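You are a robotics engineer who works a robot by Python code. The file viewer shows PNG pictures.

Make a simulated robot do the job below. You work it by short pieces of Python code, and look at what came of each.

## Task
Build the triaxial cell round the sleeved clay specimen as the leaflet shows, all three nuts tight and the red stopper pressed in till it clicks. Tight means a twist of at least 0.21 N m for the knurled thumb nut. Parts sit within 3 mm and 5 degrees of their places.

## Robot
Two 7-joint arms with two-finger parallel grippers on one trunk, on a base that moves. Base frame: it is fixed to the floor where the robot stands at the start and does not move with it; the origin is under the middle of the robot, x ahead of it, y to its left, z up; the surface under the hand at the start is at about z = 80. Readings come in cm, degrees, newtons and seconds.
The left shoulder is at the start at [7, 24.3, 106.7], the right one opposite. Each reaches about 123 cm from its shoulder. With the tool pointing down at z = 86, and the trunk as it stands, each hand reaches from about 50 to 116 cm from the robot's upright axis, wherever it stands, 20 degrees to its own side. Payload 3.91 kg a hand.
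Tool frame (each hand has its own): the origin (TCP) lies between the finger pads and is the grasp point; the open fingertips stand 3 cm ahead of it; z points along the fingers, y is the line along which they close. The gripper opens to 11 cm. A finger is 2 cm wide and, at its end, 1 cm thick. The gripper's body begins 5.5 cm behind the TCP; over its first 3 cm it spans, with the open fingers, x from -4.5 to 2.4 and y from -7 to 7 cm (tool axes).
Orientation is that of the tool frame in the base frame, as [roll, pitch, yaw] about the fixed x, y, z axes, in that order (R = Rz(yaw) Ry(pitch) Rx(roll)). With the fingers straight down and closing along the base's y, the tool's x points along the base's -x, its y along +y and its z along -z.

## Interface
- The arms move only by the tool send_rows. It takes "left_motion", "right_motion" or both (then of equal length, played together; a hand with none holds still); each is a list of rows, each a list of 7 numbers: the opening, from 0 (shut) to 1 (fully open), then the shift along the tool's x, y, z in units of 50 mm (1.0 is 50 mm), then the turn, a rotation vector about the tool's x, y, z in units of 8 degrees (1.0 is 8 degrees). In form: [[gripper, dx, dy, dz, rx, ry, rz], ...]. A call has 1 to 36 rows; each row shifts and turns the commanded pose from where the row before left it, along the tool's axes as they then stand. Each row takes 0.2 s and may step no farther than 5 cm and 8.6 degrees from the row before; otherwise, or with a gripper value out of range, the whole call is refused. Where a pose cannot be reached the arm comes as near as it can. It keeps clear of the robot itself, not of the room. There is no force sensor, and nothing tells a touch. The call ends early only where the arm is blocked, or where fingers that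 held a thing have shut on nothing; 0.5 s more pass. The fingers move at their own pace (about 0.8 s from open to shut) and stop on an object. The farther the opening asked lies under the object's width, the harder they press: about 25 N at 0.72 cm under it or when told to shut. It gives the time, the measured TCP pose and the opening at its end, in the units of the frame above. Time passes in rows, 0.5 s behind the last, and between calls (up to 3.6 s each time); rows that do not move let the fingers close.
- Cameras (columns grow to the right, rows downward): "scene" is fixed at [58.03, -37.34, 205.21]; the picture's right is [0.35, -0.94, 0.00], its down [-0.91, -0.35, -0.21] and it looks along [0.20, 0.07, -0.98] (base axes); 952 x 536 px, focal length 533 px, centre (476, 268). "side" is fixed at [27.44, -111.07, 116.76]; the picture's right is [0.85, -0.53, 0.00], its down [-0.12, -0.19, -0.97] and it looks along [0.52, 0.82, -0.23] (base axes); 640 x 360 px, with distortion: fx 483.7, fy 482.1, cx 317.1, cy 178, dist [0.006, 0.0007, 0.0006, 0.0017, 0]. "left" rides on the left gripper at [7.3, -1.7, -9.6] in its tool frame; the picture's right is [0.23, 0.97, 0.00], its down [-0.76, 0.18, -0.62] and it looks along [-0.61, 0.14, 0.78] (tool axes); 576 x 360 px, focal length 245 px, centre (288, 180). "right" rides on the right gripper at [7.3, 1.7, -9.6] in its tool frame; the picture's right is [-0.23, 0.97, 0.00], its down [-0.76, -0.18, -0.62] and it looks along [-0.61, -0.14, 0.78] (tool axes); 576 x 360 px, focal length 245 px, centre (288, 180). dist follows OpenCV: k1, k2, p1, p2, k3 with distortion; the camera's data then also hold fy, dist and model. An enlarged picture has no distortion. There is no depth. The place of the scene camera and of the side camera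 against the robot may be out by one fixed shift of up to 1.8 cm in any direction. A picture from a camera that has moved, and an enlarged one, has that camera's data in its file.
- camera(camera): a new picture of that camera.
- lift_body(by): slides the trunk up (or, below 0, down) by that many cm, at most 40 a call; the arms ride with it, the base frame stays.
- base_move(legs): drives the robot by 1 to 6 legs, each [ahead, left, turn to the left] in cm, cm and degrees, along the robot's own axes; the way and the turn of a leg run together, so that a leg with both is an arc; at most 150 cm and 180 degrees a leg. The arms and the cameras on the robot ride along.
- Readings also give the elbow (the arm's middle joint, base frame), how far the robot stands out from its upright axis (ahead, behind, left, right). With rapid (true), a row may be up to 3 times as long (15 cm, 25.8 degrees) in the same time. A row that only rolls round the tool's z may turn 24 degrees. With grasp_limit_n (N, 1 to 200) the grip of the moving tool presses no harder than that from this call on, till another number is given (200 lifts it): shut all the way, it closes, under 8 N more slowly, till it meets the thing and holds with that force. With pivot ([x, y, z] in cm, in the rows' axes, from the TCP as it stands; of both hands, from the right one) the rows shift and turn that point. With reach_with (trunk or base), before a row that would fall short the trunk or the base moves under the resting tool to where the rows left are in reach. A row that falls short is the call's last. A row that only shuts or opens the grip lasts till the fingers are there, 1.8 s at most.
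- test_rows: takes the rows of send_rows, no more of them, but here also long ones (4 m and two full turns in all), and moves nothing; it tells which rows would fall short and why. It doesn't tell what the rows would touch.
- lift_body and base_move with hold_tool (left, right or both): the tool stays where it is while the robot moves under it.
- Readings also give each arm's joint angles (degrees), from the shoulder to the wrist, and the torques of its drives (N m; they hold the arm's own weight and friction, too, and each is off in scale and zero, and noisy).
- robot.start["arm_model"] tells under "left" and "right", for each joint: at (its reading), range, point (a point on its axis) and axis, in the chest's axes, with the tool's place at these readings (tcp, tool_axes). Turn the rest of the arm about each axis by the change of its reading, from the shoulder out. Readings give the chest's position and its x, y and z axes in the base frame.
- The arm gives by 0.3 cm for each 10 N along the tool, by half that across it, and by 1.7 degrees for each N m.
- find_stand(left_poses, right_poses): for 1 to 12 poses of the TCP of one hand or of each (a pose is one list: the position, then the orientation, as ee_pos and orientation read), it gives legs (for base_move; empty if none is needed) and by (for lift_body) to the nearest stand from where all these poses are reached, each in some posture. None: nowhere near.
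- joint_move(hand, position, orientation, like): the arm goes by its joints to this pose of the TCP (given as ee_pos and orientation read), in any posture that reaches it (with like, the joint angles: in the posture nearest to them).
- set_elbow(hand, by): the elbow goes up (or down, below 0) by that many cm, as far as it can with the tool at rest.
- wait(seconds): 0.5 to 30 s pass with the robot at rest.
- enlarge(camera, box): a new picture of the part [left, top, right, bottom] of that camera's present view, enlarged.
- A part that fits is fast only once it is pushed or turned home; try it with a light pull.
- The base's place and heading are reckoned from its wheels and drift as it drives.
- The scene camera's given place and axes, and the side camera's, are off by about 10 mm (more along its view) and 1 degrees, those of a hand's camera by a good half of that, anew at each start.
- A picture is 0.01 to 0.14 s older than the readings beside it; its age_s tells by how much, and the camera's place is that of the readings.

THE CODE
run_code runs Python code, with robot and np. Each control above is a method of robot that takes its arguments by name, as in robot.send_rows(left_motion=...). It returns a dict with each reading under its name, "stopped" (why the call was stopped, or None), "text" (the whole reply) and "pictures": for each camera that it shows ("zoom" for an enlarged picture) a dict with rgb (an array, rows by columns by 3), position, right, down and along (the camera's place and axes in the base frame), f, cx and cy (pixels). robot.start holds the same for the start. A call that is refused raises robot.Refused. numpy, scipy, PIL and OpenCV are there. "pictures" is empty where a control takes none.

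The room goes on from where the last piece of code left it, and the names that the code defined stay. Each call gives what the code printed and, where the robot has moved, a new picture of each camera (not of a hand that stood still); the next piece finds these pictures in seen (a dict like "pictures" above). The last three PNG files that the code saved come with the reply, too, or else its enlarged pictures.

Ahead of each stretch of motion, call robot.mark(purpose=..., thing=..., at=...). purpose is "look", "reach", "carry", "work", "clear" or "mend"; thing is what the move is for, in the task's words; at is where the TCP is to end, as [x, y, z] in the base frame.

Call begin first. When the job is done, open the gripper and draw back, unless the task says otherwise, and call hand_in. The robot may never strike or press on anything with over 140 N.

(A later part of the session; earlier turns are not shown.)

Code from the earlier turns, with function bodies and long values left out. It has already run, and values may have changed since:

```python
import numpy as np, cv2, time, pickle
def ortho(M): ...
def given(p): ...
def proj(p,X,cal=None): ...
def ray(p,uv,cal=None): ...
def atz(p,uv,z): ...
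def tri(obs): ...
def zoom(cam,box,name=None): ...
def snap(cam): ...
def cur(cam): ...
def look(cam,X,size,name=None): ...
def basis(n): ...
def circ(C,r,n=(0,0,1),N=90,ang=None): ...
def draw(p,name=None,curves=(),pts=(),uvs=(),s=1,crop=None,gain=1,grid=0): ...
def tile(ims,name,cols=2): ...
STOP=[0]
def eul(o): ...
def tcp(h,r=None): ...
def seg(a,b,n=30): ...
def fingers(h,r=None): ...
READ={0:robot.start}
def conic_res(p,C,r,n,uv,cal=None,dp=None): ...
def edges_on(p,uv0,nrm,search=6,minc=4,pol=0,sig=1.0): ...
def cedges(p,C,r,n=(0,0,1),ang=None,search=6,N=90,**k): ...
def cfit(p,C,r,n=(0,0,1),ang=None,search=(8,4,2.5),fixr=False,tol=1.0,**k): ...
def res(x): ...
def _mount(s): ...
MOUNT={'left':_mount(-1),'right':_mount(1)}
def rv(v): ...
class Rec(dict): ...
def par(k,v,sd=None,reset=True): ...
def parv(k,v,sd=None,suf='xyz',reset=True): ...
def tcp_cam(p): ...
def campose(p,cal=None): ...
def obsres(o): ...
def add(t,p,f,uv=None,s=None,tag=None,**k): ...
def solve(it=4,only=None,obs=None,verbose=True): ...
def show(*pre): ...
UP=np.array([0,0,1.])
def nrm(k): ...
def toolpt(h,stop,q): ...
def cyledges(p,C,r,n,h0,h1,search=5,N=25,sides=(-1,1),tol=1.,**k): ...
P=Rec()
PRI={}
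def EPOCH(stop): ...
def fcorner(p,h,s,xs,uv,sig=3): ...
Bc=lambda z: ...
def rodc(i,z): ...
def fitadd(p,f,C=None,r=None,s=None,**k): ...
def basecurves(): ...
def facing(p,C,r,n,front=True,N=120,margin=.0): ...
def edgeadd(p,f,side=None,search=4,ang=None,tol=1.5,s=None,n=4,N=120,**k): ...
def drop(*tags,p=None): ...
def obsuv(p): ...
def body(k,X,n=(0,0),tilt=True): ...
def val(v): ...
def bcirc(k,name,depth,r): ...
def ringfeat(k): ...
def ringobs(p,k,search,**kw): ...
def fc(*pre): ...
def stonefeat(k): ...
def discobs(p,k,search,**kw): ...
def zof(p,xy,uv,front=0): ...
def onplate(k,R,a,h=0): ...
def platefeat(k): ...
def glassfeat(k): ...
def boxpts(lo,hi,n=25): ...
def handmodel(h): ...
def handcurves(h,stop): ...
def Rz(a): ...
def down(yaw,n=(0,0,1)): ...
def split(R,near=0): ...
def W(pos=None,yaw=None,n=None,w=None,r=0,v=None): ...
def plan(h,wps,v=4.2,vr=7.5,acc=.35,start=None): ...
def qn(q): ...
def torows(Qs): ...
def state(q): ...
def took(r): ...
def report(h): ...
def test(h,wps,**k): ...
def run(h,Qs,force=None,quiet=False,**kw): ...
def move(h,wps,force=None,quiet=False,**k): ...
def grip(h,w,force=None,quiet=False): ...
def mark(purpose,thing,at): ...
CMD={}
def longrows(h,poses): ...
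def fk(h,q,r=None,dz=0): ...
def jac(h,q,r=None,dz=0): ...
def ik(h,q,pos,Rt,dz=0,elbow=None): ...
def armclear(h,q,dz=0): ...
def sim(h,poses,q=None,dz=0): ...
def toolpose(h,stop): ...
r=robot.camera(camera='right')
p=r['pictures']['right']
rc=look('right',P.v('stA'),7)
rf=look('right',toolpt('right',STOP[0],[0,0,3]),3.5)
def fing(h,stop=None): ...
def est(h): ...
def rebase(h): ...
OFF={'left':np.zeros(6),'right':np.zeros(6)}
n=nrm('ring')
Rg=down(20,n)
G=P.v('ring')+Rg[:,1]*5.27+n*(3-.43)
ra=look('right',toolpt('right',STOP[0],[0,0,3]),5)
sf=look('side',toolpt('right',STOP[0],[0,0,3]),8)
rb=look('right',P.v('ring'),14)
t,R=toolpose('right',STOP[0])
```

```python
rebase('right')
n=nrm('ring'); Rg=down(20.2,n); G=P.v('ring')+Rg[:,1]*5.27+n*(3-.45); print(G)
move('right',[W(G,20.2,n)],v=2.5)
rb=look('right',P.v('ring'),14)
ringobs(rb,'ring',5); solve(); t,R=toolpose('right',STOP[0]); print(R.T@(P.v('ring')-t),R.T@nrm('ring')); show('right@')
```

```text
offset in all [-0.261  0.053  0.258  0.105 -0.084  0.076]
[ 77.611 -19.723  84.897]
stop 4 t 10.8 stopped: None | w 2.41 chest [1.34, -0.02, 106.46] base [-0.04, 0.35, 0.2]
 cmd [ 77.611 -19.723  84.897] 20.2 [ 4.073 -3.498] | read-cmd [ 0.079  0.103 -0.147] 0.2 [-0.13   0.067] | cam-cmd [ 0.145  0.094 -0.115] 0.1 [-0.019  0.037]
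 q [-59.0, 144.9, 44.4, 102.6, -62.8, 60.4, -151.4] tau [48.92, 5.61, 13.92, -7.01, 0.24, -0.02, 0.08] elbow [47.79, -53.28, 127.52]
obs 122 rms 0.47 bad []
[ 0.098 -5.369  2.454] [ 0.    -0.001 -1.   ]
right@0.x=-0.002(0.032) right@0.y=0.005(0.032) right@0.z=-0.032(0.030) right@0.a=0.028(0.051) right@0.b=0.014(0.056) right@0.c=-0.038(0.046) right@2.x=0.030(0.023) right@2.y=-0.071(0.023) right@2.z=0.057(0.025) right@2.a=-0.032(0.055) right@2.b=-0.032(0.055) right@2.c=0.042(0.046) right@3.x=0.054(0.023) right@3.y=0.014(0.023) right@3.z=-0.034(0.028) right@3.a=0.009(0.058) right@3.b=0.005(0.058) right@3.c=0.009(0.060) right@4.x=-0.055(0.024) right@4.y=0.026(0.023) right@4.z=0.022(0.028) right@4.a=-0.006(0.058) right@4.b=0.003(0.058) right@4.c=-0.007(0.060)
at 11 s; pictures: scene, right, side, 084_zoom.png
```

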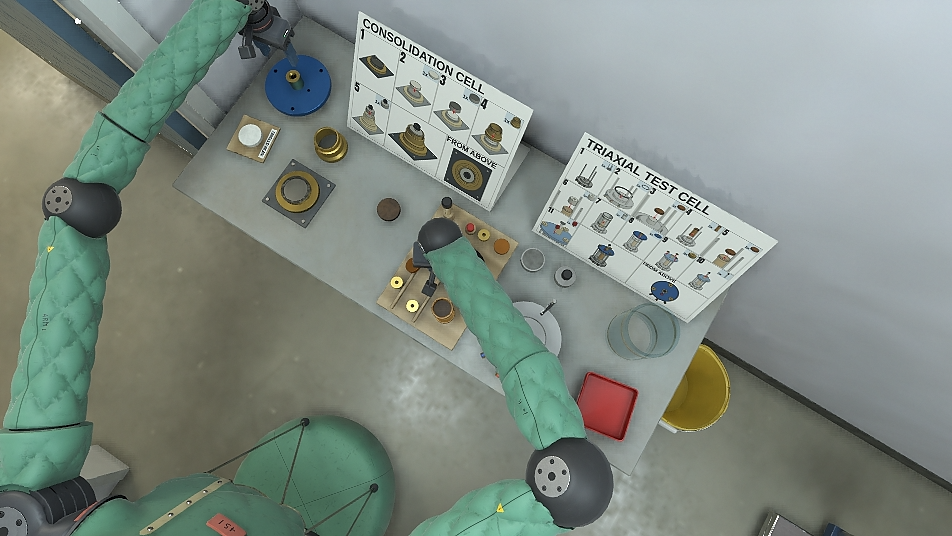

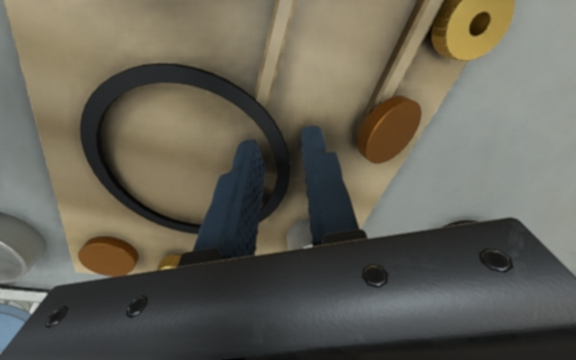

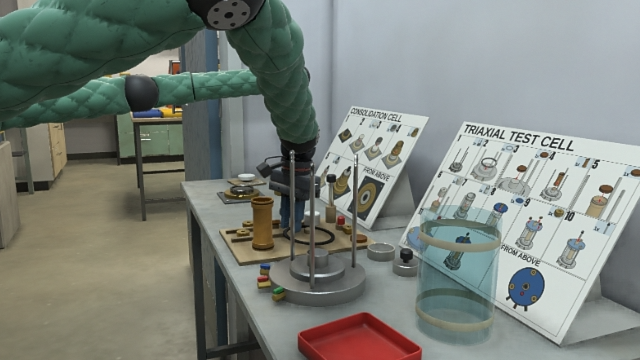

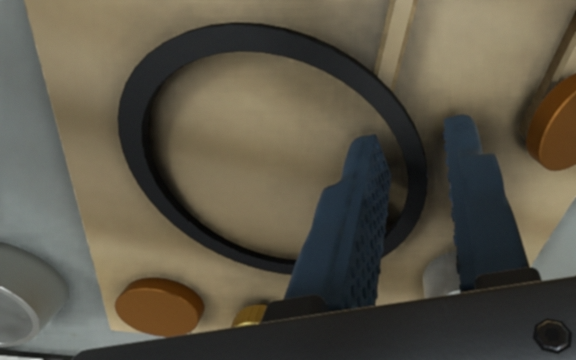

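```python
grip('right',0,force=20)
def inhand(k,h='right',stop=None):
    t,R=toolpose(h,STOP[0] if stop is None else stop); return R.T@(P.v(k)-t),R.T@nrm(k)
def newbody(k,X,n): body(k,X,(n[0]/n[2],n[1]/n[2]))
def measring(k,X,n,cams=('right','side'),size=13,searches=(8,4,2.5)):
    newbody(k,X,n); ringfeat(k); PRI[k+'.nx']=(P[k+'.nx'],.1); PRI[k+'.ny']=(P[k+'.ny'],.1)
    ps=[look(c,X,size if c!='side' else 8) for c in cams]
    for s in searches:
        drop(k+'_')
        for p in ps: ringobs(p,k,s)
        solve(only=[k+'.'],verbose=s==searches[-1])
    show(k+'.'); return ps
ps=measring('rg1',P.v('ring'),nrm('ring')); print(inhand('rg1'))
tile([draw(p,curves=fc('rg1'),s=1.5,gain=1.3) for p in ps],'a.png')
```

```text
stop 5 t 12.1 stopped: None | w 0.68 chest [1.34, -0.03, 106.46] base [-0.04, 0.35, 0.2]
 cmd [ 77.611 -19.723  84.897] 20.2 [ 4.073 -3.498] | read-cmd [ 0.079  0.053 -0.157] 0.08 [0.306 0.011] | cam-cmd [ 0.106 -0.036 -0.169] 0.11 [0.257 0.112]
 q [-59.1, 144.8, 44.4, 102.6, -62.7, 60.4, -151.6] tau [49.37, 6.24, 12.91, -6.81, 0.39, -0.11, 0.01] elbow [47.46, -53.53, 127.84]
obs 8 rms 0.99 bad []
rg1.x=79.284(0.006) rg1.y=-24.456(0.007) rg1.z=81.970(0.007) rg1.nx=0.104(0.001) rg1.ny=-0.019(0.002)
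(array([ 0.034, -5.205,  2.352]), array([-0.04 ,  0.028, -0.999]))
at 12 s; pictures: scene, right, side, a.png
```

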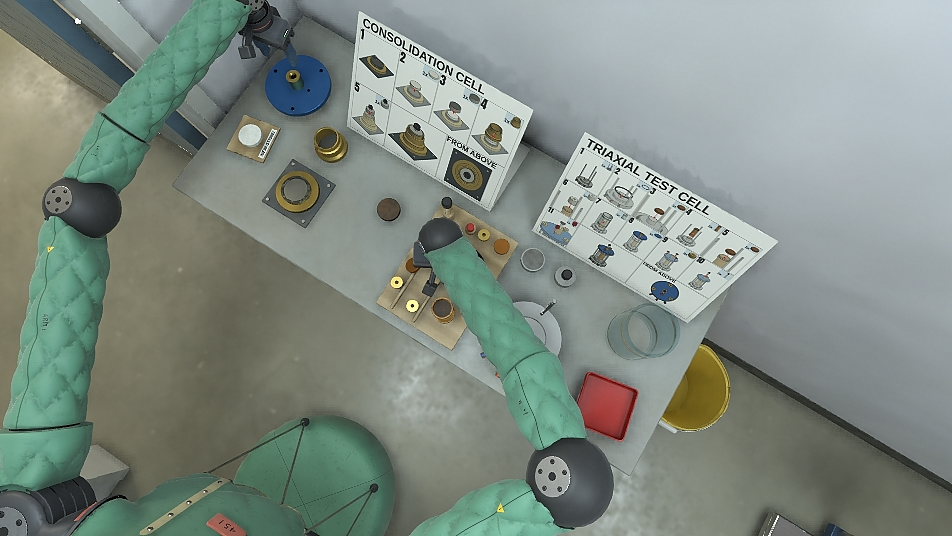

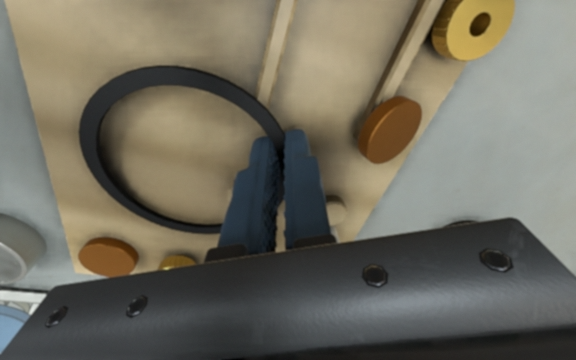

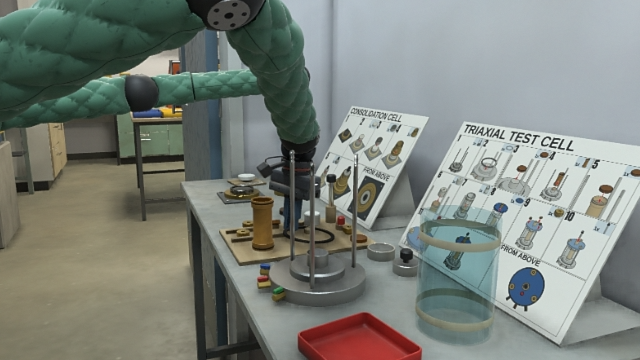

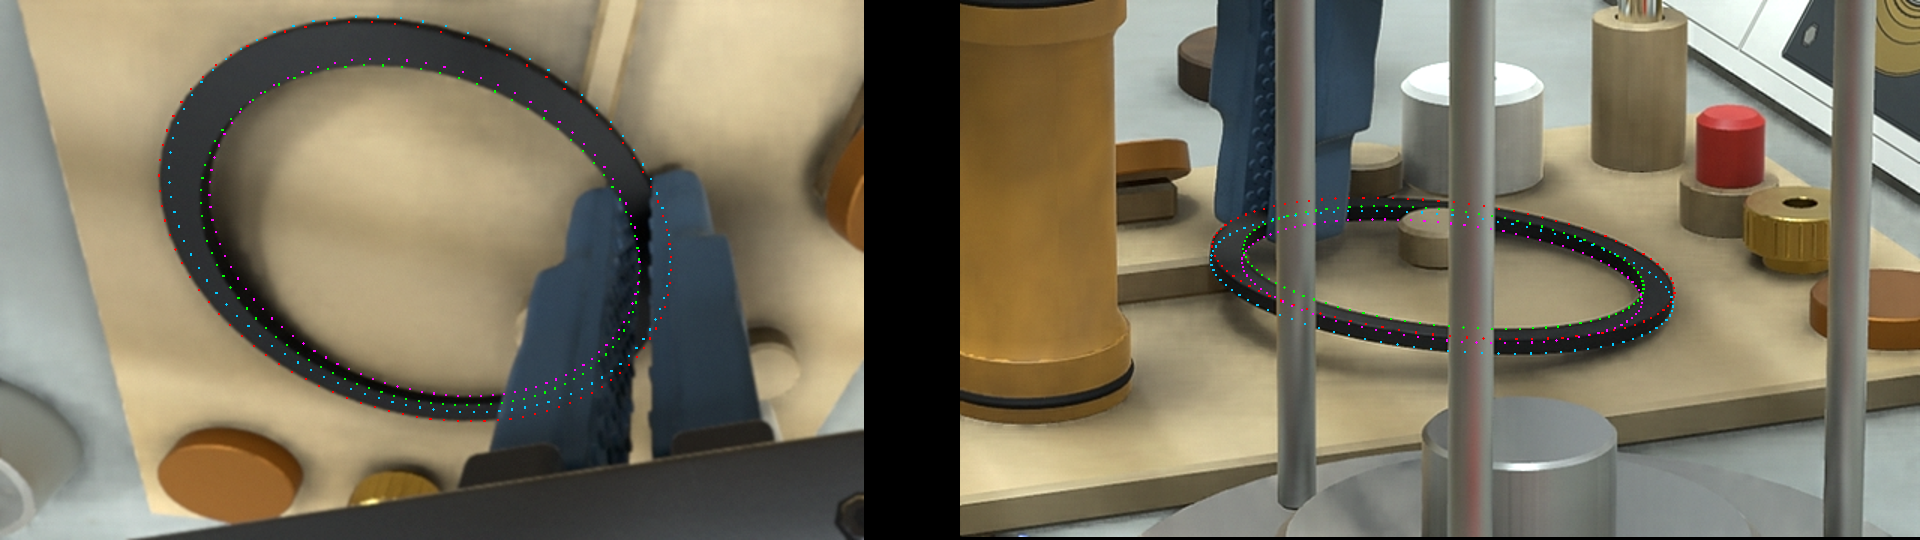

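```python
def toolfor(X,q,nq,yaw,n=UP):
    """tool pose that puts the in-hand point q at X with the in-hand axis nq along n"""
    R=down(yaw); a=R@nq; ax=np.cross(a,n); s=np.linalg.norm(ax); R=(rv(ax/s*np.arcsin(s)) if s>1e-9 else np.eye(3))@R
    y,nn=split(R,yaw); return np.asarray(X)-R@q,y,nn
q,nq=inhand('rg1')
T,y,n=toolfor(Bc(105.5),q,nq,-43); Tend,_,_=toolfor(Bc(84.5),q,nq,-43); print(T,y,np.degrees(n),Tend)
c=CMD['right']['pos']
wp=[W(c+[0,0,4],v=2,r=1),W([c[0]+1,c[1]-1,110],5,n,r=9),W(T+[0,0,2.2],y+3,r=3),W(T,y)]
r=test('right',wp+[W(Tend)])
def rodclear(h,pos,yaw,n,w):
    R=down(yaw,n); m,M=MOUNT[h]; mc=m+M@P.v(h)
    parts=dict(body=boxpts([-2.4,-5.35,-10.2],[2.4,5.35,-5.5],40),motor=boxpts([-4.5,-2.2,-10.2],[-2.4,2.2,-5.5]),flange=np.vstack([circ([0,0,z],r) for z,r in[(-10.3,3.4),(-12.2,3.6),(-13.5,3.6),(-16,3.9),(-17.5,4.4),(-19,4.7)]]),
      cam=np.vstack([mc+boxpts([-1.25,-1.25,-3.4],[1.25,1.25,0],15)@M.T,seg([3.4,m[1]*.47,-12.7],mc+[0,0,-2])]),fing=np.vstack([boxpts([-1.2,s*w/2,-5.5],[1.2,s*(w/2+1.5),3]) for s in(-1,1)]))
    out={}
    for k,q in parts.items():
        X=pos+q@R.T; d=[np.hypot(np.linalg.norm(X[:,:2]-rodc(i,0)[:2],axis=1),np.maximum(X[:,2]-P['B.z4'],0)).min()-.4 for i in range(3)]; out[k]=round(float(min(d)),2)
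    return out
print(rodclear('right',Tend,y,n,2.5))
if 'every row' in r['text']:
    mark('carry','O-ring',Tend); move('right',wp)
    t,R=toolpose('right',STOP[0]); ps=measring('rg2',t+R@q,R@nq,('right','side','scene'),searches=(12,6,2.5)); print(inhand('rg2'), P.v('rg2')-Bc(0))
    tile([draw(p,curves=fc('rg2'),s=1,gain=1.3) for p in ps],'a.png')
```

```text
[ 72.747 -39.956 107.994] -43.0 [-2.764  0.413 57.228] [ 72.747 -39.956  86.994]
21 rows: every row is in reach
{'body': 2.19, 'motor': 1.38, 'flange': 0.49, 'cam': 1.35, 'fing': 3.59}
stop 6 t 16.3 stopped: None | w 0.68 chest [1.1, -0.2, 106.76] base [-0.04, 0.35, 0.2]
 cmd [ 72.747 -39.956 107.994] -43.0 [-2.764  0.413] | read-cmd [ 0.133  0.006 -0.104] 0.03 [ 0.07  -0.225] | cam-cmd [ 0.18   0.012 -0.071] -0.13 [ 0.049 -0.371]
 q [-31.8, 128.5, 35.5, 105.8, -61.7, 76.8, -101.7] tau [35.95, 15.94, 14.29, -10.3, 0.21, -0.06, 0.07] elbow [28.02, -65.1, 135.34]
obs 10 rms 1.46 bad [('rg2_ti', 'side', 69, np.float64(2.2))]
rg2.x=69.404(0.007) rg2.y=-43.744(0.006) rg2.z=105.378(0.004) rg2.nx=0.002(0.001) rg2.ny=-0.004(0.001)
(array([ 0.043, -5.242,  2.363]), array([-0.039,  0.03 , -0.999])) [  0.114   0.012 105.378]
at 16 s; pictures: scene, right, side, a.png
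```

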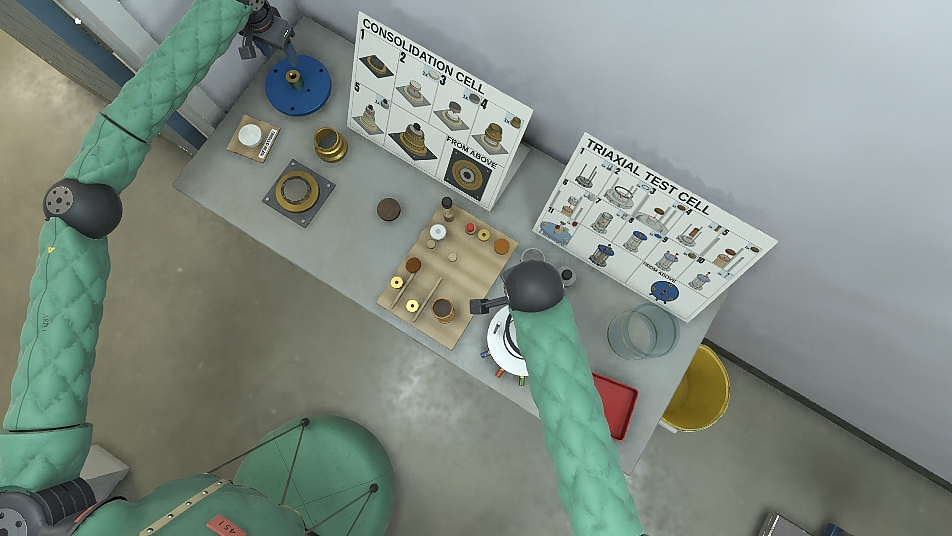

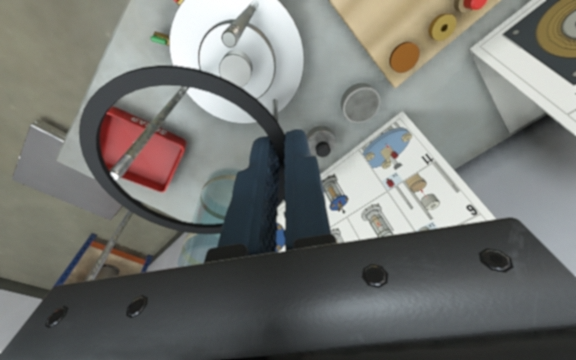

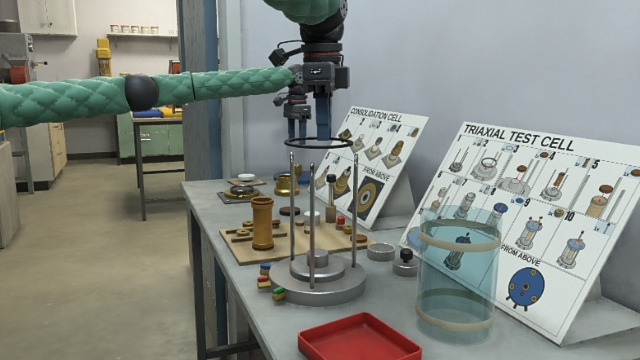

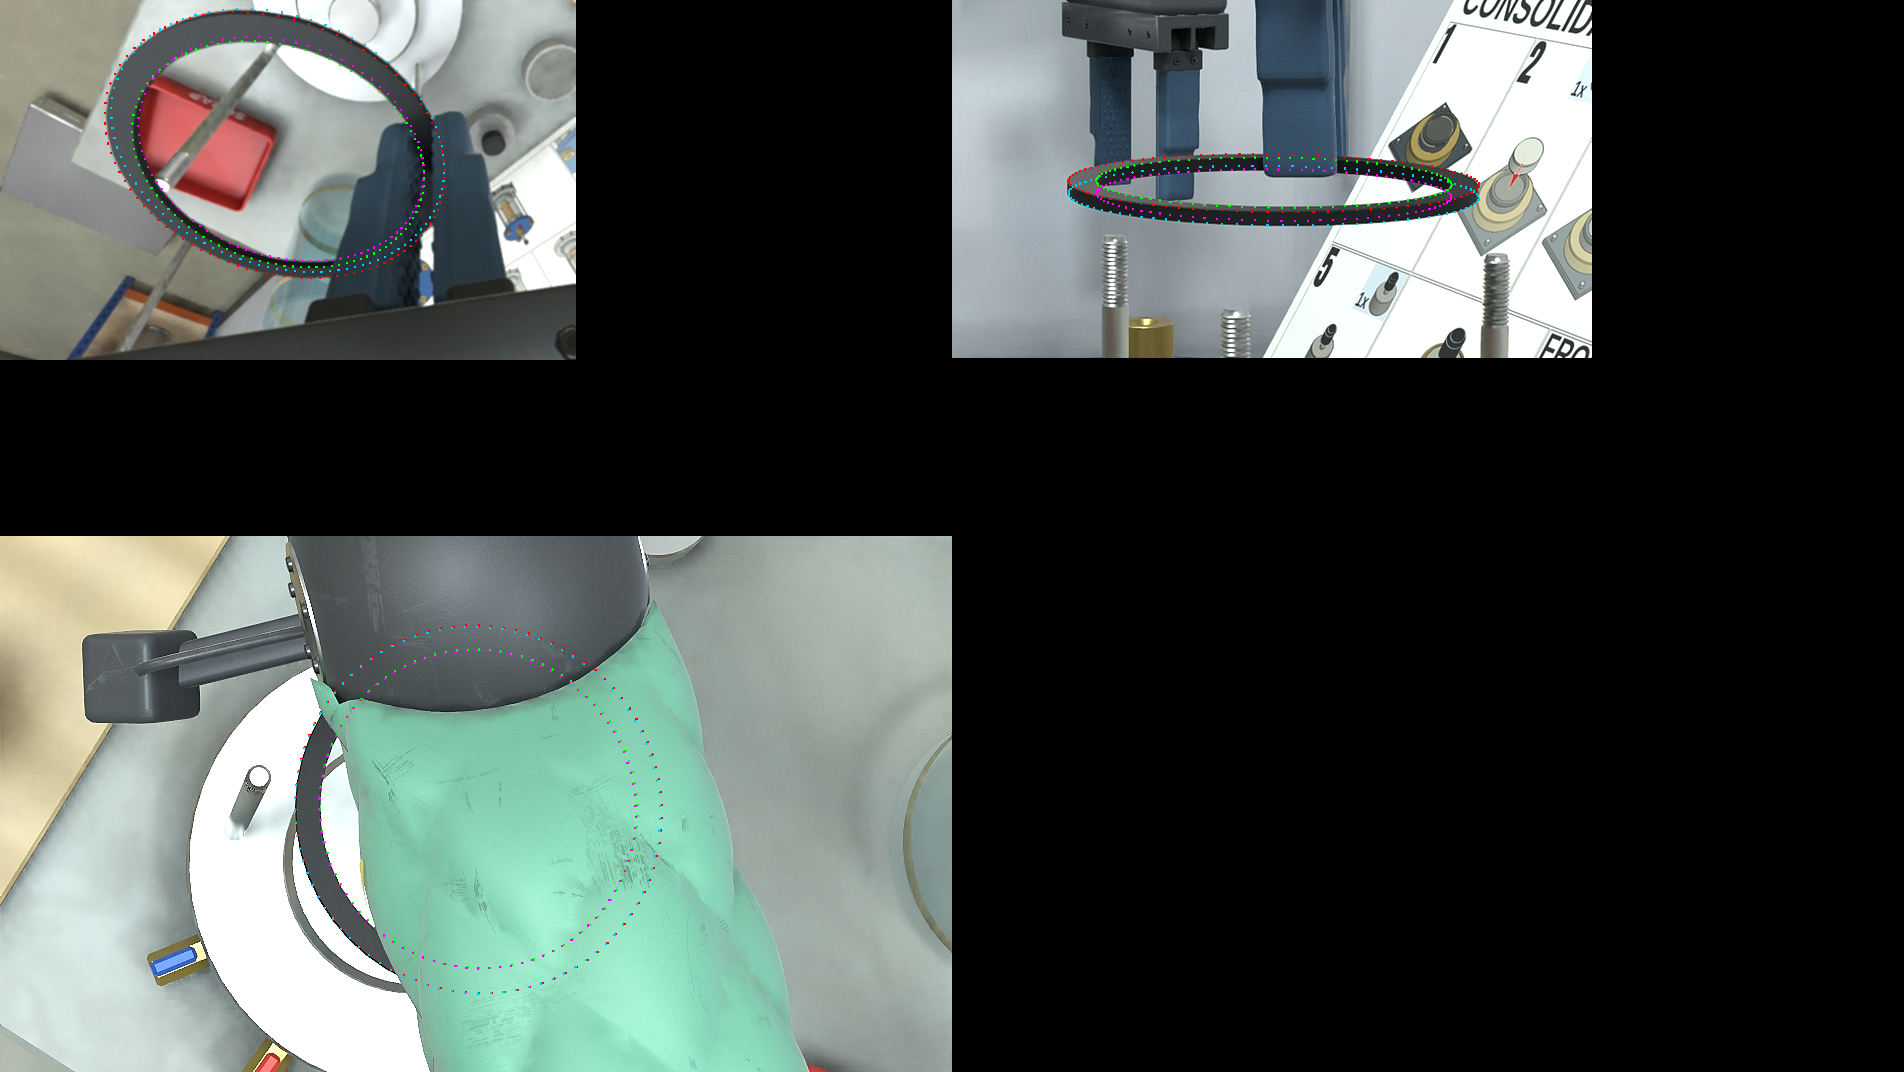

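```python
rb=look('right',Bc(84),16)
for f in ('b1','b2','b3'): edgeadd(rb,f,None,4)
rt=look('right',rodc(2,103),3); fitadd(rt,'rtc2',search=(8,3),N=40,pol=-1); drop('rtc2',p=[rt])
solve(); show('B.x','B.y','B.z','right.','right@6','rg2')
ws=look('side',toolpt('right',STOP[0],[0,0,-14]),18)
def handmodel(h):
    m,M=MOUNT[h]; mc=m+M@P.v(h)
    return [boxpts([-2.4,-5.35,-10.2],[2.4,5.35,-5.5],40),boxpts([-4.5,-2.2,-10.2],[-2.4,2.2,-5.5]),np.vstack([circ([0,0,z],r) for z,r in[(-10.3,3.4),(-12.2,3.6),(-13.5,3.6),(-16,3.9),(-17.5,4.4),(-19,4.7)]]),mc+boxpts([-1.25,-1.25,-3.4],[1.25,1.25,0],15)@M.T]
tile([draw(ws,curves=handcurves('right',STOP[0]),s=1.5,gain=1.5),draw(rb,curves=basecurves(),s=1.5),draw(rt,curves=fc('rtc2'),s=1.5)],'a.png')
q,nq=inhand('rg2')
for yw in (-43,-46,-48,-50,-52):
    Tend,y,n=toolfor(Bc(84.5),q,nq,yw); print(yw,rodclear('right',Tend,y,n,2.5))
```

```text
rtc2 right d [0.066 0.03  0.   ] r 0.307 (0.299) n 22
obs 143 rms 0.53 bad [('b3', 'right', 72, np.float64(2.2))]
B.x=69.318(0.029)
B.y=-43.762(0.024)
B.z1=82.407(0.073) B.z2=83.802(0.075) B.z3=86.013(0.073) B.z4=102.990(0.071)
right.x=0.328(0.016) right.y=-0.099(0.040) right.z=0.727(0.056) right.a=0.482(0.052) right.b=-0.147(0.054) right.c=0.494(0.050)
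right@6.x=-0.046(0.026) right@6.y=-0.007(0.027) right@6.z=0.023(0.027) right@6.a=-0.046(0.048) right@6.b=0.024(0.048) right@6.c=-0.005(0.060)
rg2.x=69.375(0.029) rg2.y=-43.769(0.026) rg2.z=105.401(0.067) rg2.nx=0.003(0.001) rg2.ny=-0.002(0.001)
-43 {'body': 2.19, 'motor': 1.38, 'flange': 0.5, 'cam': 1.36, 'fing': 3.58}
-46 {'body': 2.39, 'motor': 1.21, 'flange': 0.75, 'cam': 1.47, 'fing': 3.77}
-48 {'body': 2.52, 'motor': 1.08, 'flange': 0.91, 'cam': 1.58, 'fing': 3.9}
-50 {'body': 2.64, 'motor': 0.95, 'flange': 1.08, 'cam': 1.72, 'fing': 3.91}
-52 {'body': 2.76, 'motor': 0.81, 'flange': 1.24, 'cam': 1.88, 'fing': 3.77}
at 16 s; pictures: a.png
```

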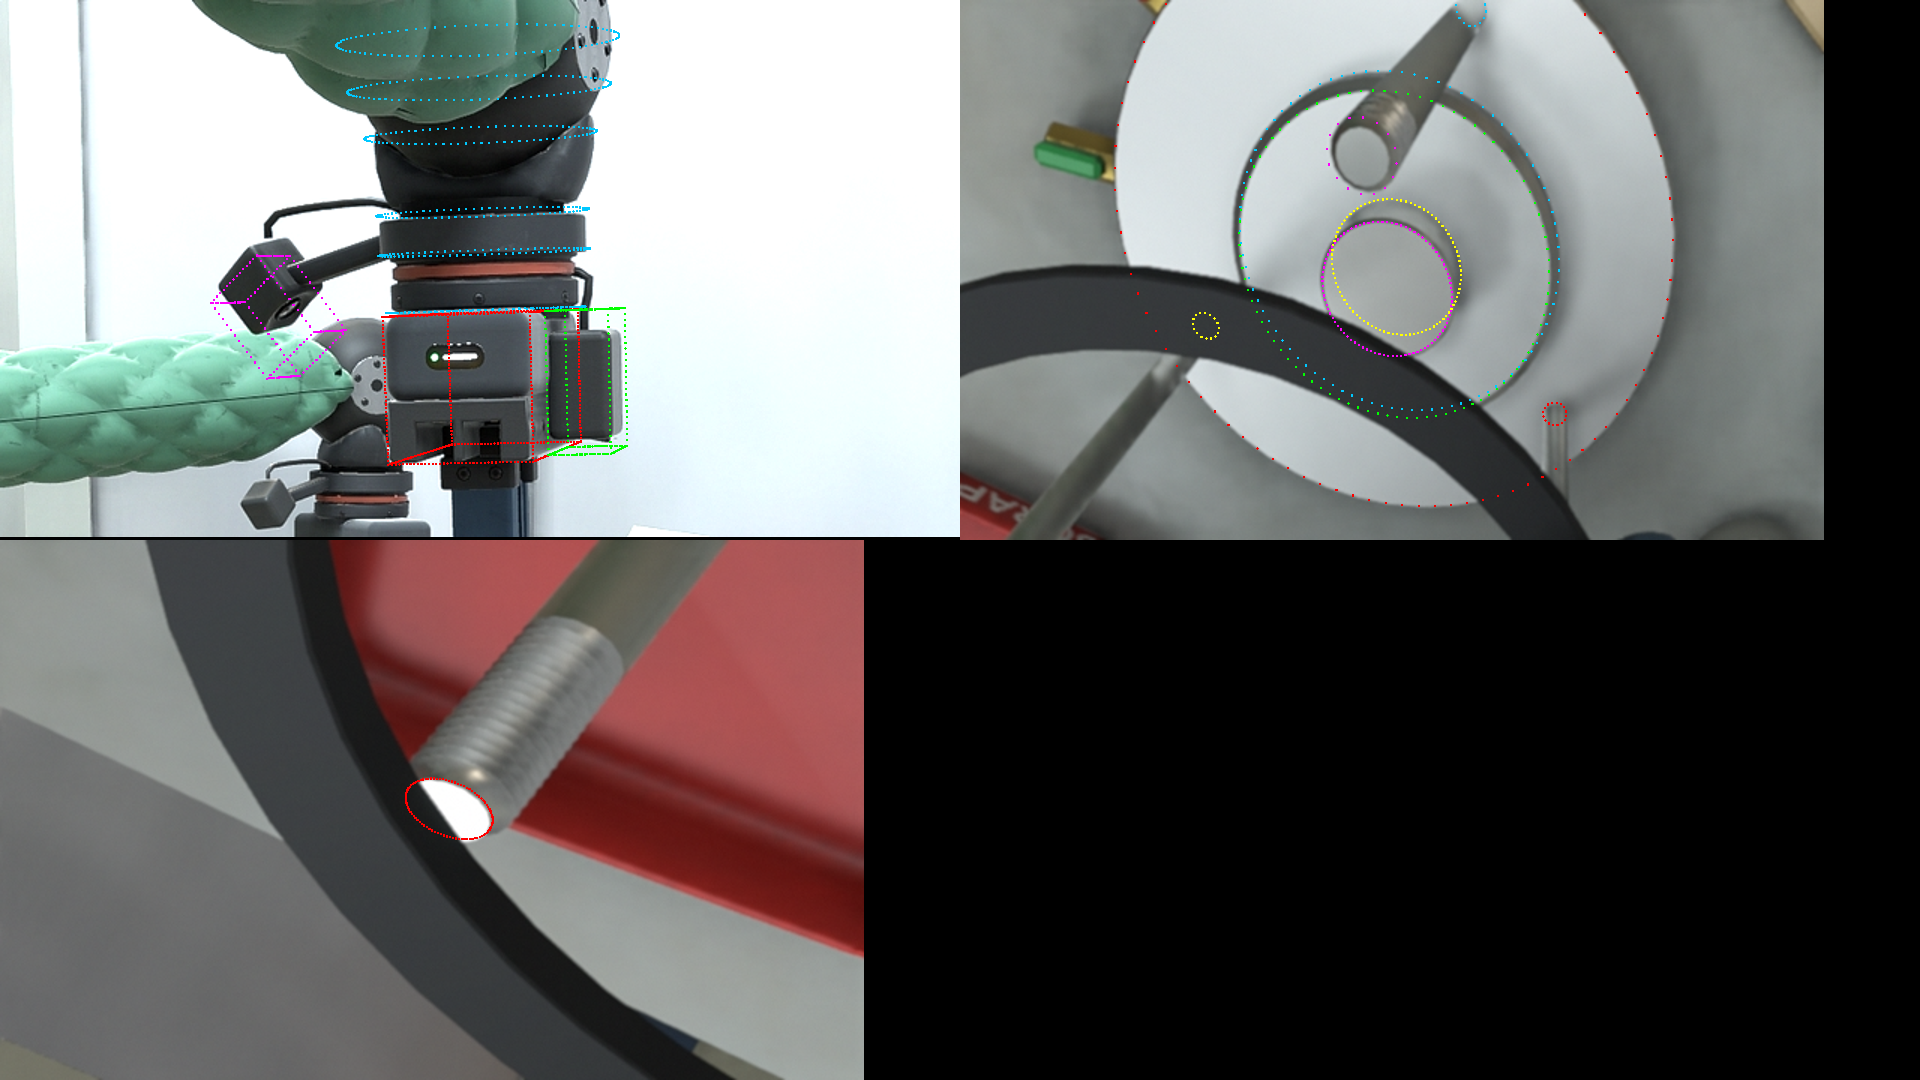

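```python
drop('b3',p=[rb]); r1_=look('right',rodc(1,103),3); fitadd(r1_,'rtc1',search=(8,3),N=40,pol=-1); solve()
def rebase(h,g=.65):
    t,y,n=est(h); c=CMD[h]; e=np.r_[t-c['pos'],y-c['yaw'],np.degrees(n-c['n'])[:2]]; OFF[h]=OFF[h]+g*e
    c.update(state(np.r_[np.r_[c['pos'],c['yaw'],np.degrees(c['n'][:2])]+g*e,c['w']])); print(' err',e,'offset in all',OFF[h])
rebase('right')
q,nq=inhand('rg2')
T1,y,n=toolfor(Bc(100),q,nq,-48.5); T2,y,n=toolfor(Bc(85.4),q,nq,-48.5)
move('right',[W(T1,y,n,r=2),W(T2)],v=3)
cur('right'); t,R=toolpose('right',STOP[0]); ps=measring('rg3',t+R@q,R@nq,('right','side','scene'),searches=(8,4,2.5)); 
for f in ('b2','b3'): edgeadd(ps[0],f,None,4)
solve(); print(inhand('rg3'), P.v('rg3')-Bc(0),nrm('rg3'))
tile([draw(p,curves=fc('rg3','b2','b3'),s=1.5 if p['cam']!='scene' else 1,gain=1.3) for p in ps]+[draw(look('side',Bc(100),16),s=1.5,gain=1.3)],'a.png')
```

```text
rtc1 right d [ 0.003 -0.004  0.   ] r 0.303 (0.299) n 40
obs 143 rms 0.49 bad []
 err [ 0.109  0.003 -0.063 -0.137  0.078 -0.319] offset in all [-0.19   0.055  0.217  0.016 -0.033 -0.132]
stop 7 t 18.8 stopped: None | w 0.69 chest [1.14, -0.21, 106.58] base [-0.04, 0.35, 0.2]
 cmd [ 73.137 -40.283  87.93 ] -48.5 [-2.812  0.481] | read-cmd [-0.237 -0.047 -0.05 ] 0.04 [-0.067 -0.094] | cam-cmd [-0.102 -0.037 -0.212] 0.07 [ 0.021 -0.028]
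 q [-44.2, 128.3, 29.8, 110.1, -72.9, 60.3, -91.1] tau [38.48, 15.06, 13.7, -6.94, 0.35, -0.12, 0.06] elbow [33.84, -65.48, 129.48]
obs 10 rms 0.62 bad []
rg3.x=69.156(0.005) rg3.y=-43.804(0.005) rg3.z=85.267(0.005) rg3.nx=-0.002(0.001) rg3.ny=-0.001(0.001)
obs 155 rms 0.51 bad []
(array([ 0.024, -5.248,  2.378]), array([-0.038,  0.03 , -0.999])) [-0.146 -0.022 85.258] [-0.002 -0.001  1.   ]
at 19 s; pictures: scene, right, side, a.png
```

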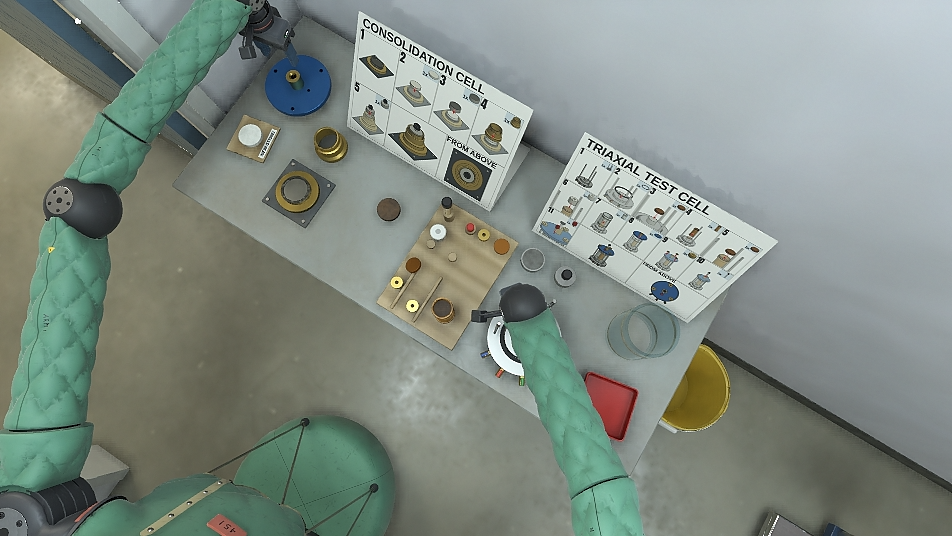

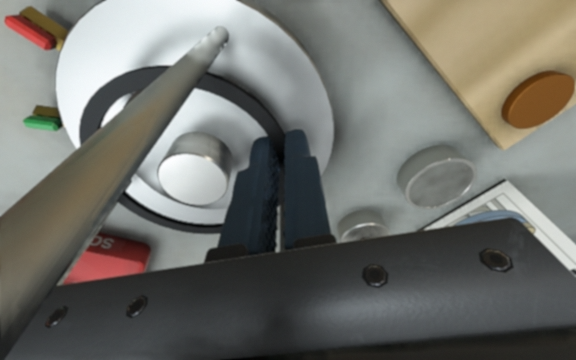

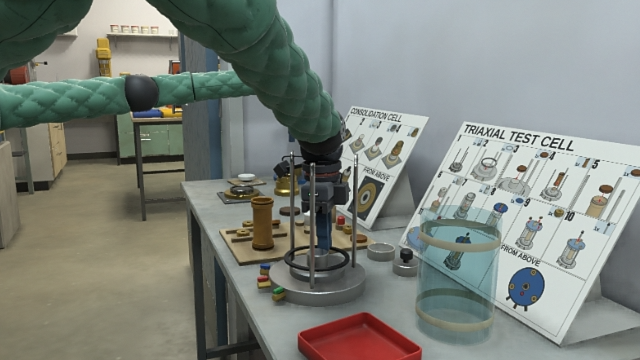

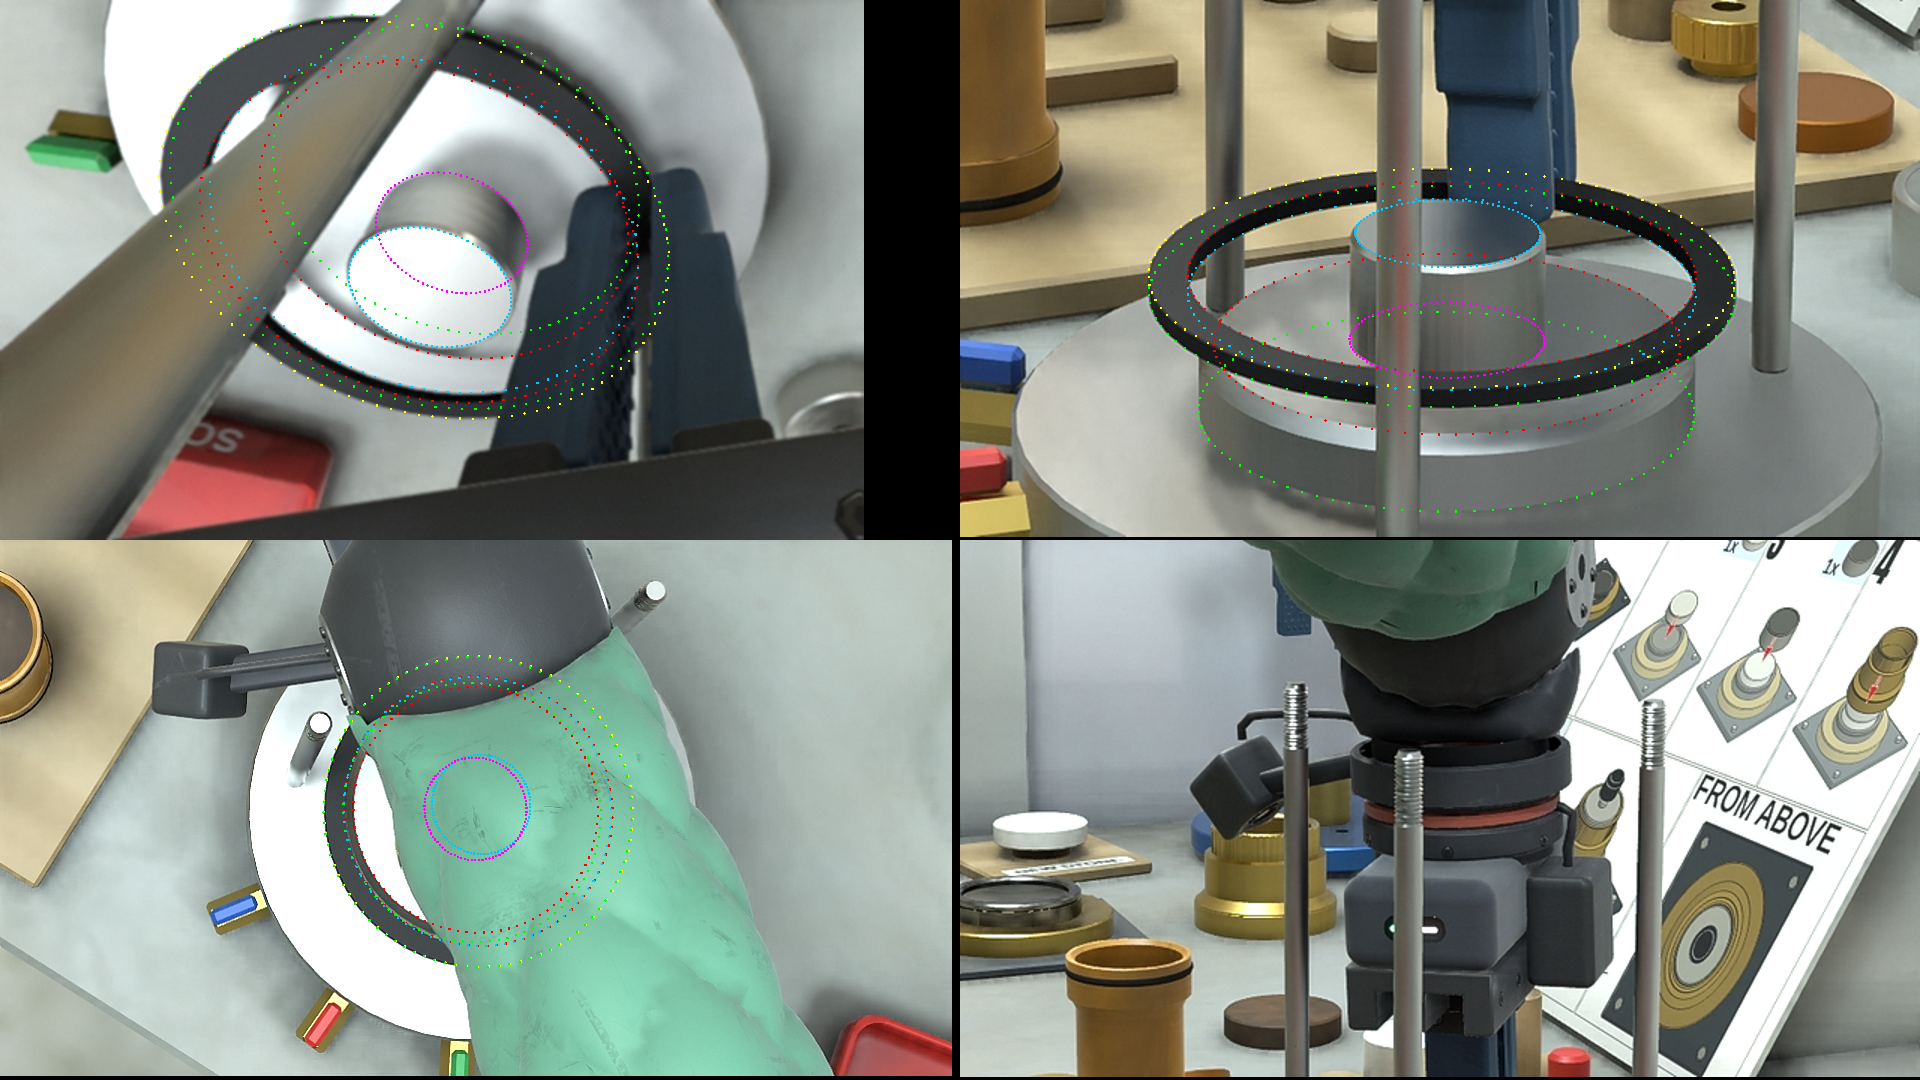

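```python
def nudge(h,d,dyaw=0,dn=(0,0),v=1.,quiet=False,w=None,force=None):
    c=CMD[h]; n=qn(np.r_[0,0,0,0,np.degrees(c['n'][:2])+dn]); return move(h,[W(c['pos']+np.asarray(d,float),c['yaw']+dyaw,n,w=w)],v=v,acc=.6,quiet=quiet,force=force)
zs=[toolpt('right',STOP[0],[x,y,3])[2] for x in(-1,1) for y in (-.35,-2.2)]; print(zs)
e=P.v('rg3')-Bc(0); dz=P['B.z2']+.15-min(zs)
nudge('right',[-.75*e[0],-.75*e[1],dz])
q,nq=inhand('rg3',stop=STOP[0]-1); t,R=toolpose('right',STOP[0]); ps=measring('rg4',t+R@q,R@nq,('right','side','scene'),searches=(6,4,2.5)); 
print(inhand('rg4'), P.v('rg4')-Bc(0),nrm('rg4'))
tile([draw(p,s=1.5,gain=1.3) for p in ps[:2]],'a.png')
```

```text
[np.float64(84.83098707295906), np.float64(84.77241618373947), np.float64(84.75472099594094), np.float64(84.69615010672135)]
stop 8 t 19.7 stopped: None | w 0.69 chest [1.14, -0.2, 106.58] base [-0.04, 0.35, 0.2]
 cmd [ 73.247 -40.266  87.186] -48.5 [-2.812  0.481] | read-cmd [-0.147  0.116 -0.166] 0.24 [-0.135 -0.029] | cam-cmd [ 0.039  0.049 -0.173] 0.12 [-0.128 -0.083]
 q [-44.9, 128.6, 29.7, 109.9, -73.2, 59.7, -91.0] tau [39.08, 13.78, 13.31, -6.29, 0.15, -0.09, -0.06] elbow [34.01, -65.35, 129.11]
obs 9 rms 1.32 bad [('rg4_to', 'right', 84, np.float64(1.9)), ('rg4_ti', 'right', 84, np.float64(1.9)), ('rg4_bo', 'scene', 88, np.float64(2.0))]
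rg4.x=69.406(0.007) rg4.y=-43.670(0.006) rg4.z=84.519(0.005) rg4.nx=-0.004(0.001) rg4.ny=-0.005(0.001)
(array([ 0.003, -5.228,  2.324]), array([-0.04 ,  0.028, -0.999])) [ 0.096  0.098 84.519] [-0.004 -0.005  1.   ]
at 20 s; pictures: scene, right, side, a.png
```

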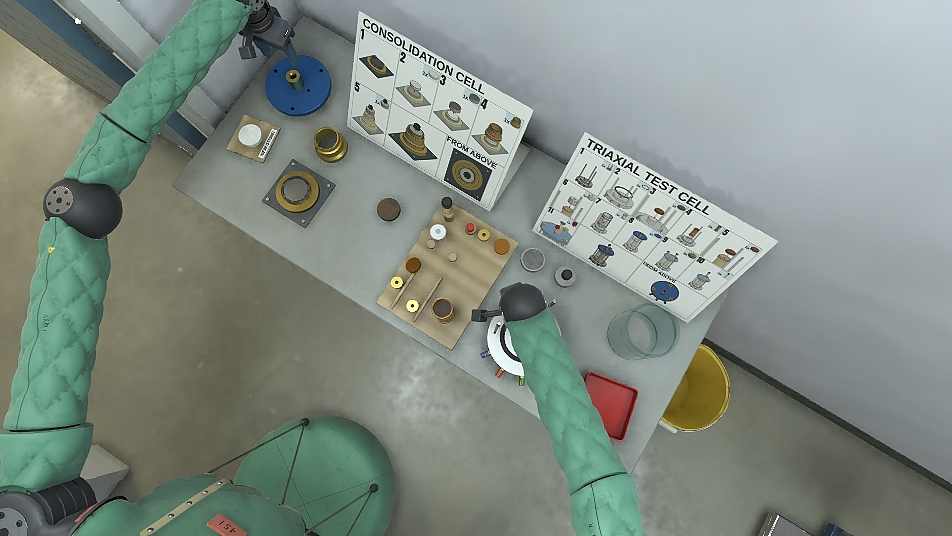

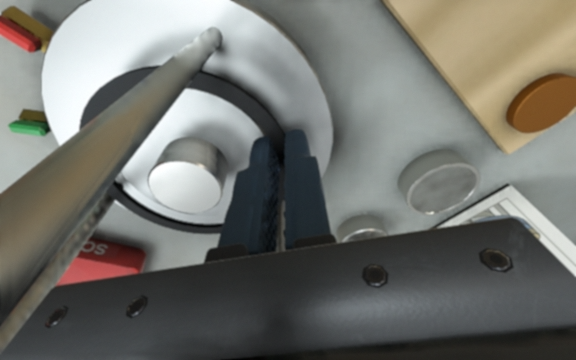

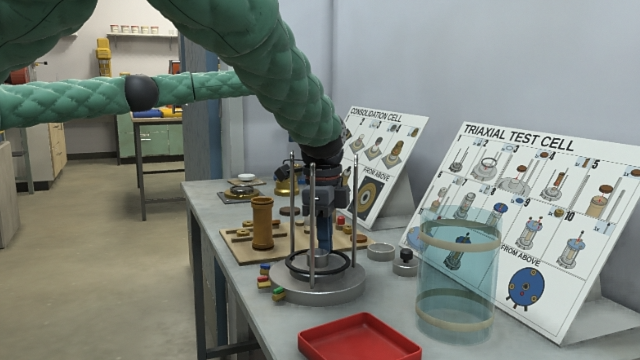

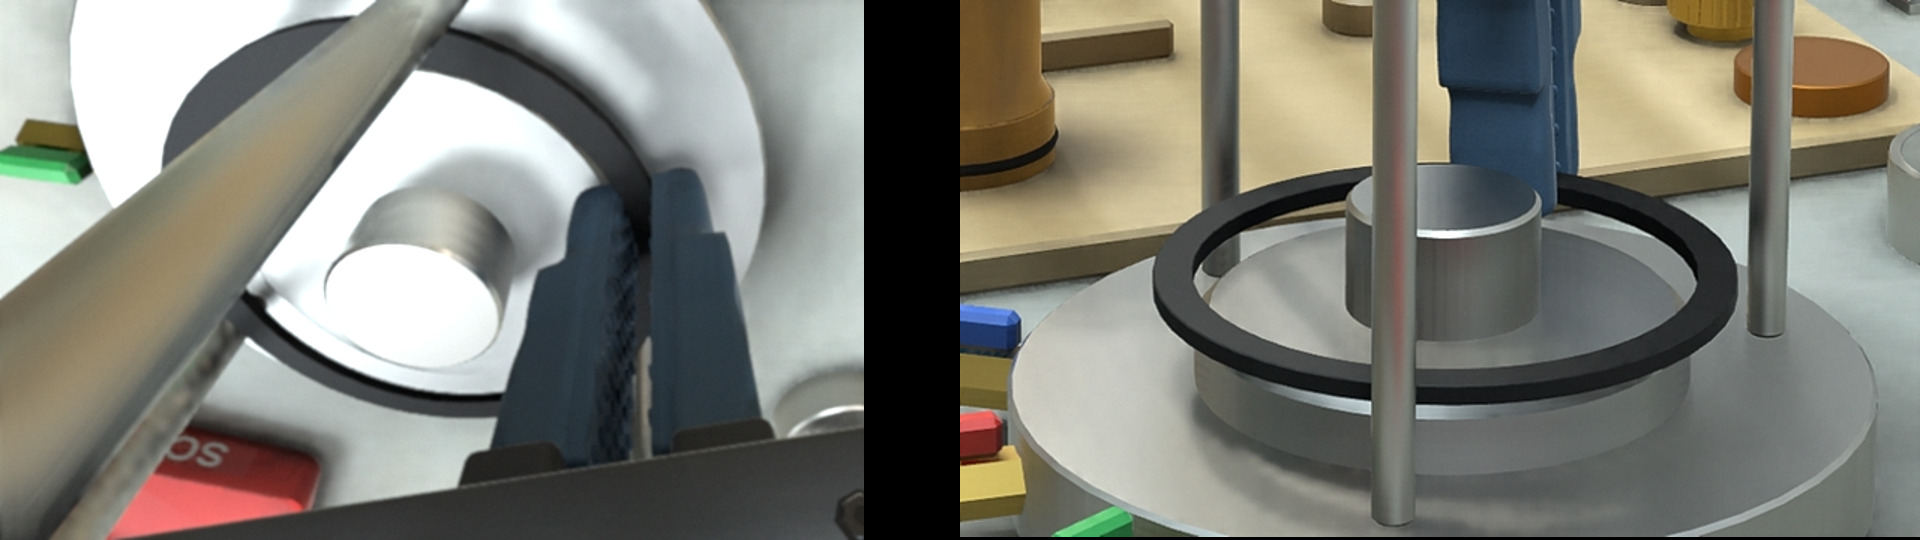

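```python
p=snap('right'); print(tcp_cam(p)[0],tcp_cam(cur('right'))[0],p['age_s'])
drop('rg4'); ps=measring('rg4',P.v('rg4'),nrm('rg4'),('right','side','scene'),searches=(4,2.5))
for f in ('b2','b3'): edgeadd(ps[0],f,None,4)
solve(); print(P.v('rg4')-Bc(0),nrm('rg4')); show('right@8')
e=P.v('rg4')-Bc(0)
if np.hypot(*e[:2])<.2:
    mark('clear','O-ring',CMD['right']['pos']); grip('right',2.0)
    ps=measring('rg5',Bc(82.8),UP,('right','side','scene'),searches=(8,4,2.5)); print(P.v('rg5')-Bc(P['B.z1']))
    tile([draw(p,s=1.5,gain=1.3) for p in ps[:2]],'a.png')
```

```text
[ 73.286 -40.218  87.012] [ 73.286 -40.218  87.012] 0.046
obs 9 rms 1.35 bad [('rg4_to', 'right', 90, np.float64(2.0)), ('rg4_bo', 'scene', 92, np.float64(2.0))]
rg4.x=69.402(0.007) rg4.y=-43.671(0.006) rg4.z=84.520(0.005) rg4.nx=-0.004(0.002) rg4.ny=-0.005(0.001)
obs 166 rms 0.55 bad [('rg4_ti', 'right', 90, np.float64(1.8))]
[ 0.051  0.012 84.535] [-0.004 -0.004  1.   ]
right@8.x=-0.006(0.021) right@8.y=-0.053(0.023) right@8.z=0.067(0.025) right@8.a=-0.030(0.057) right@8.b=0.022(0.058) right@8.c=0.006(0.060)
stop 9 t 20.3 stopped: None | w 1.98 chest [1.13, -0.2, 106.58] base [-0.04, 0.35, 0.2]
 cmd [ 73.247 -40.266  87.186] -48.5 [-2.812  0.481] | read-cmd [-0.157  0.106 -0.156] 0.24 [-0.135 -0.029] | cam-cmd [ 0.021  0.031 -0.166] 0.12 [-0.077 -0.157]
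 q [-44.9, 128.5, 29.8, 109.9, -73.1, 59.7, -91.1] tau [38.39, 14.55, 13.53, -7.51, 0.26, -0.08, 0.02] elbow [34.01, -65.35, 129.11]
obs 9 rms 1.67 bad [('rg5_bi', 'right', 94, np.float64(2.9)), ('rg5_ti', 'scene', 98, np.float64(2.8))]
rg5.x=69.397(0.005) rg5.y=-43.682(0.007) rg5.z=82.738(0.009) rg5.nx=0.002(0.002) rg5.ny=0.002(0.002)
[0.077 0.077 0.355]
at 20 s; pictures: scene, right, side, a.png
```

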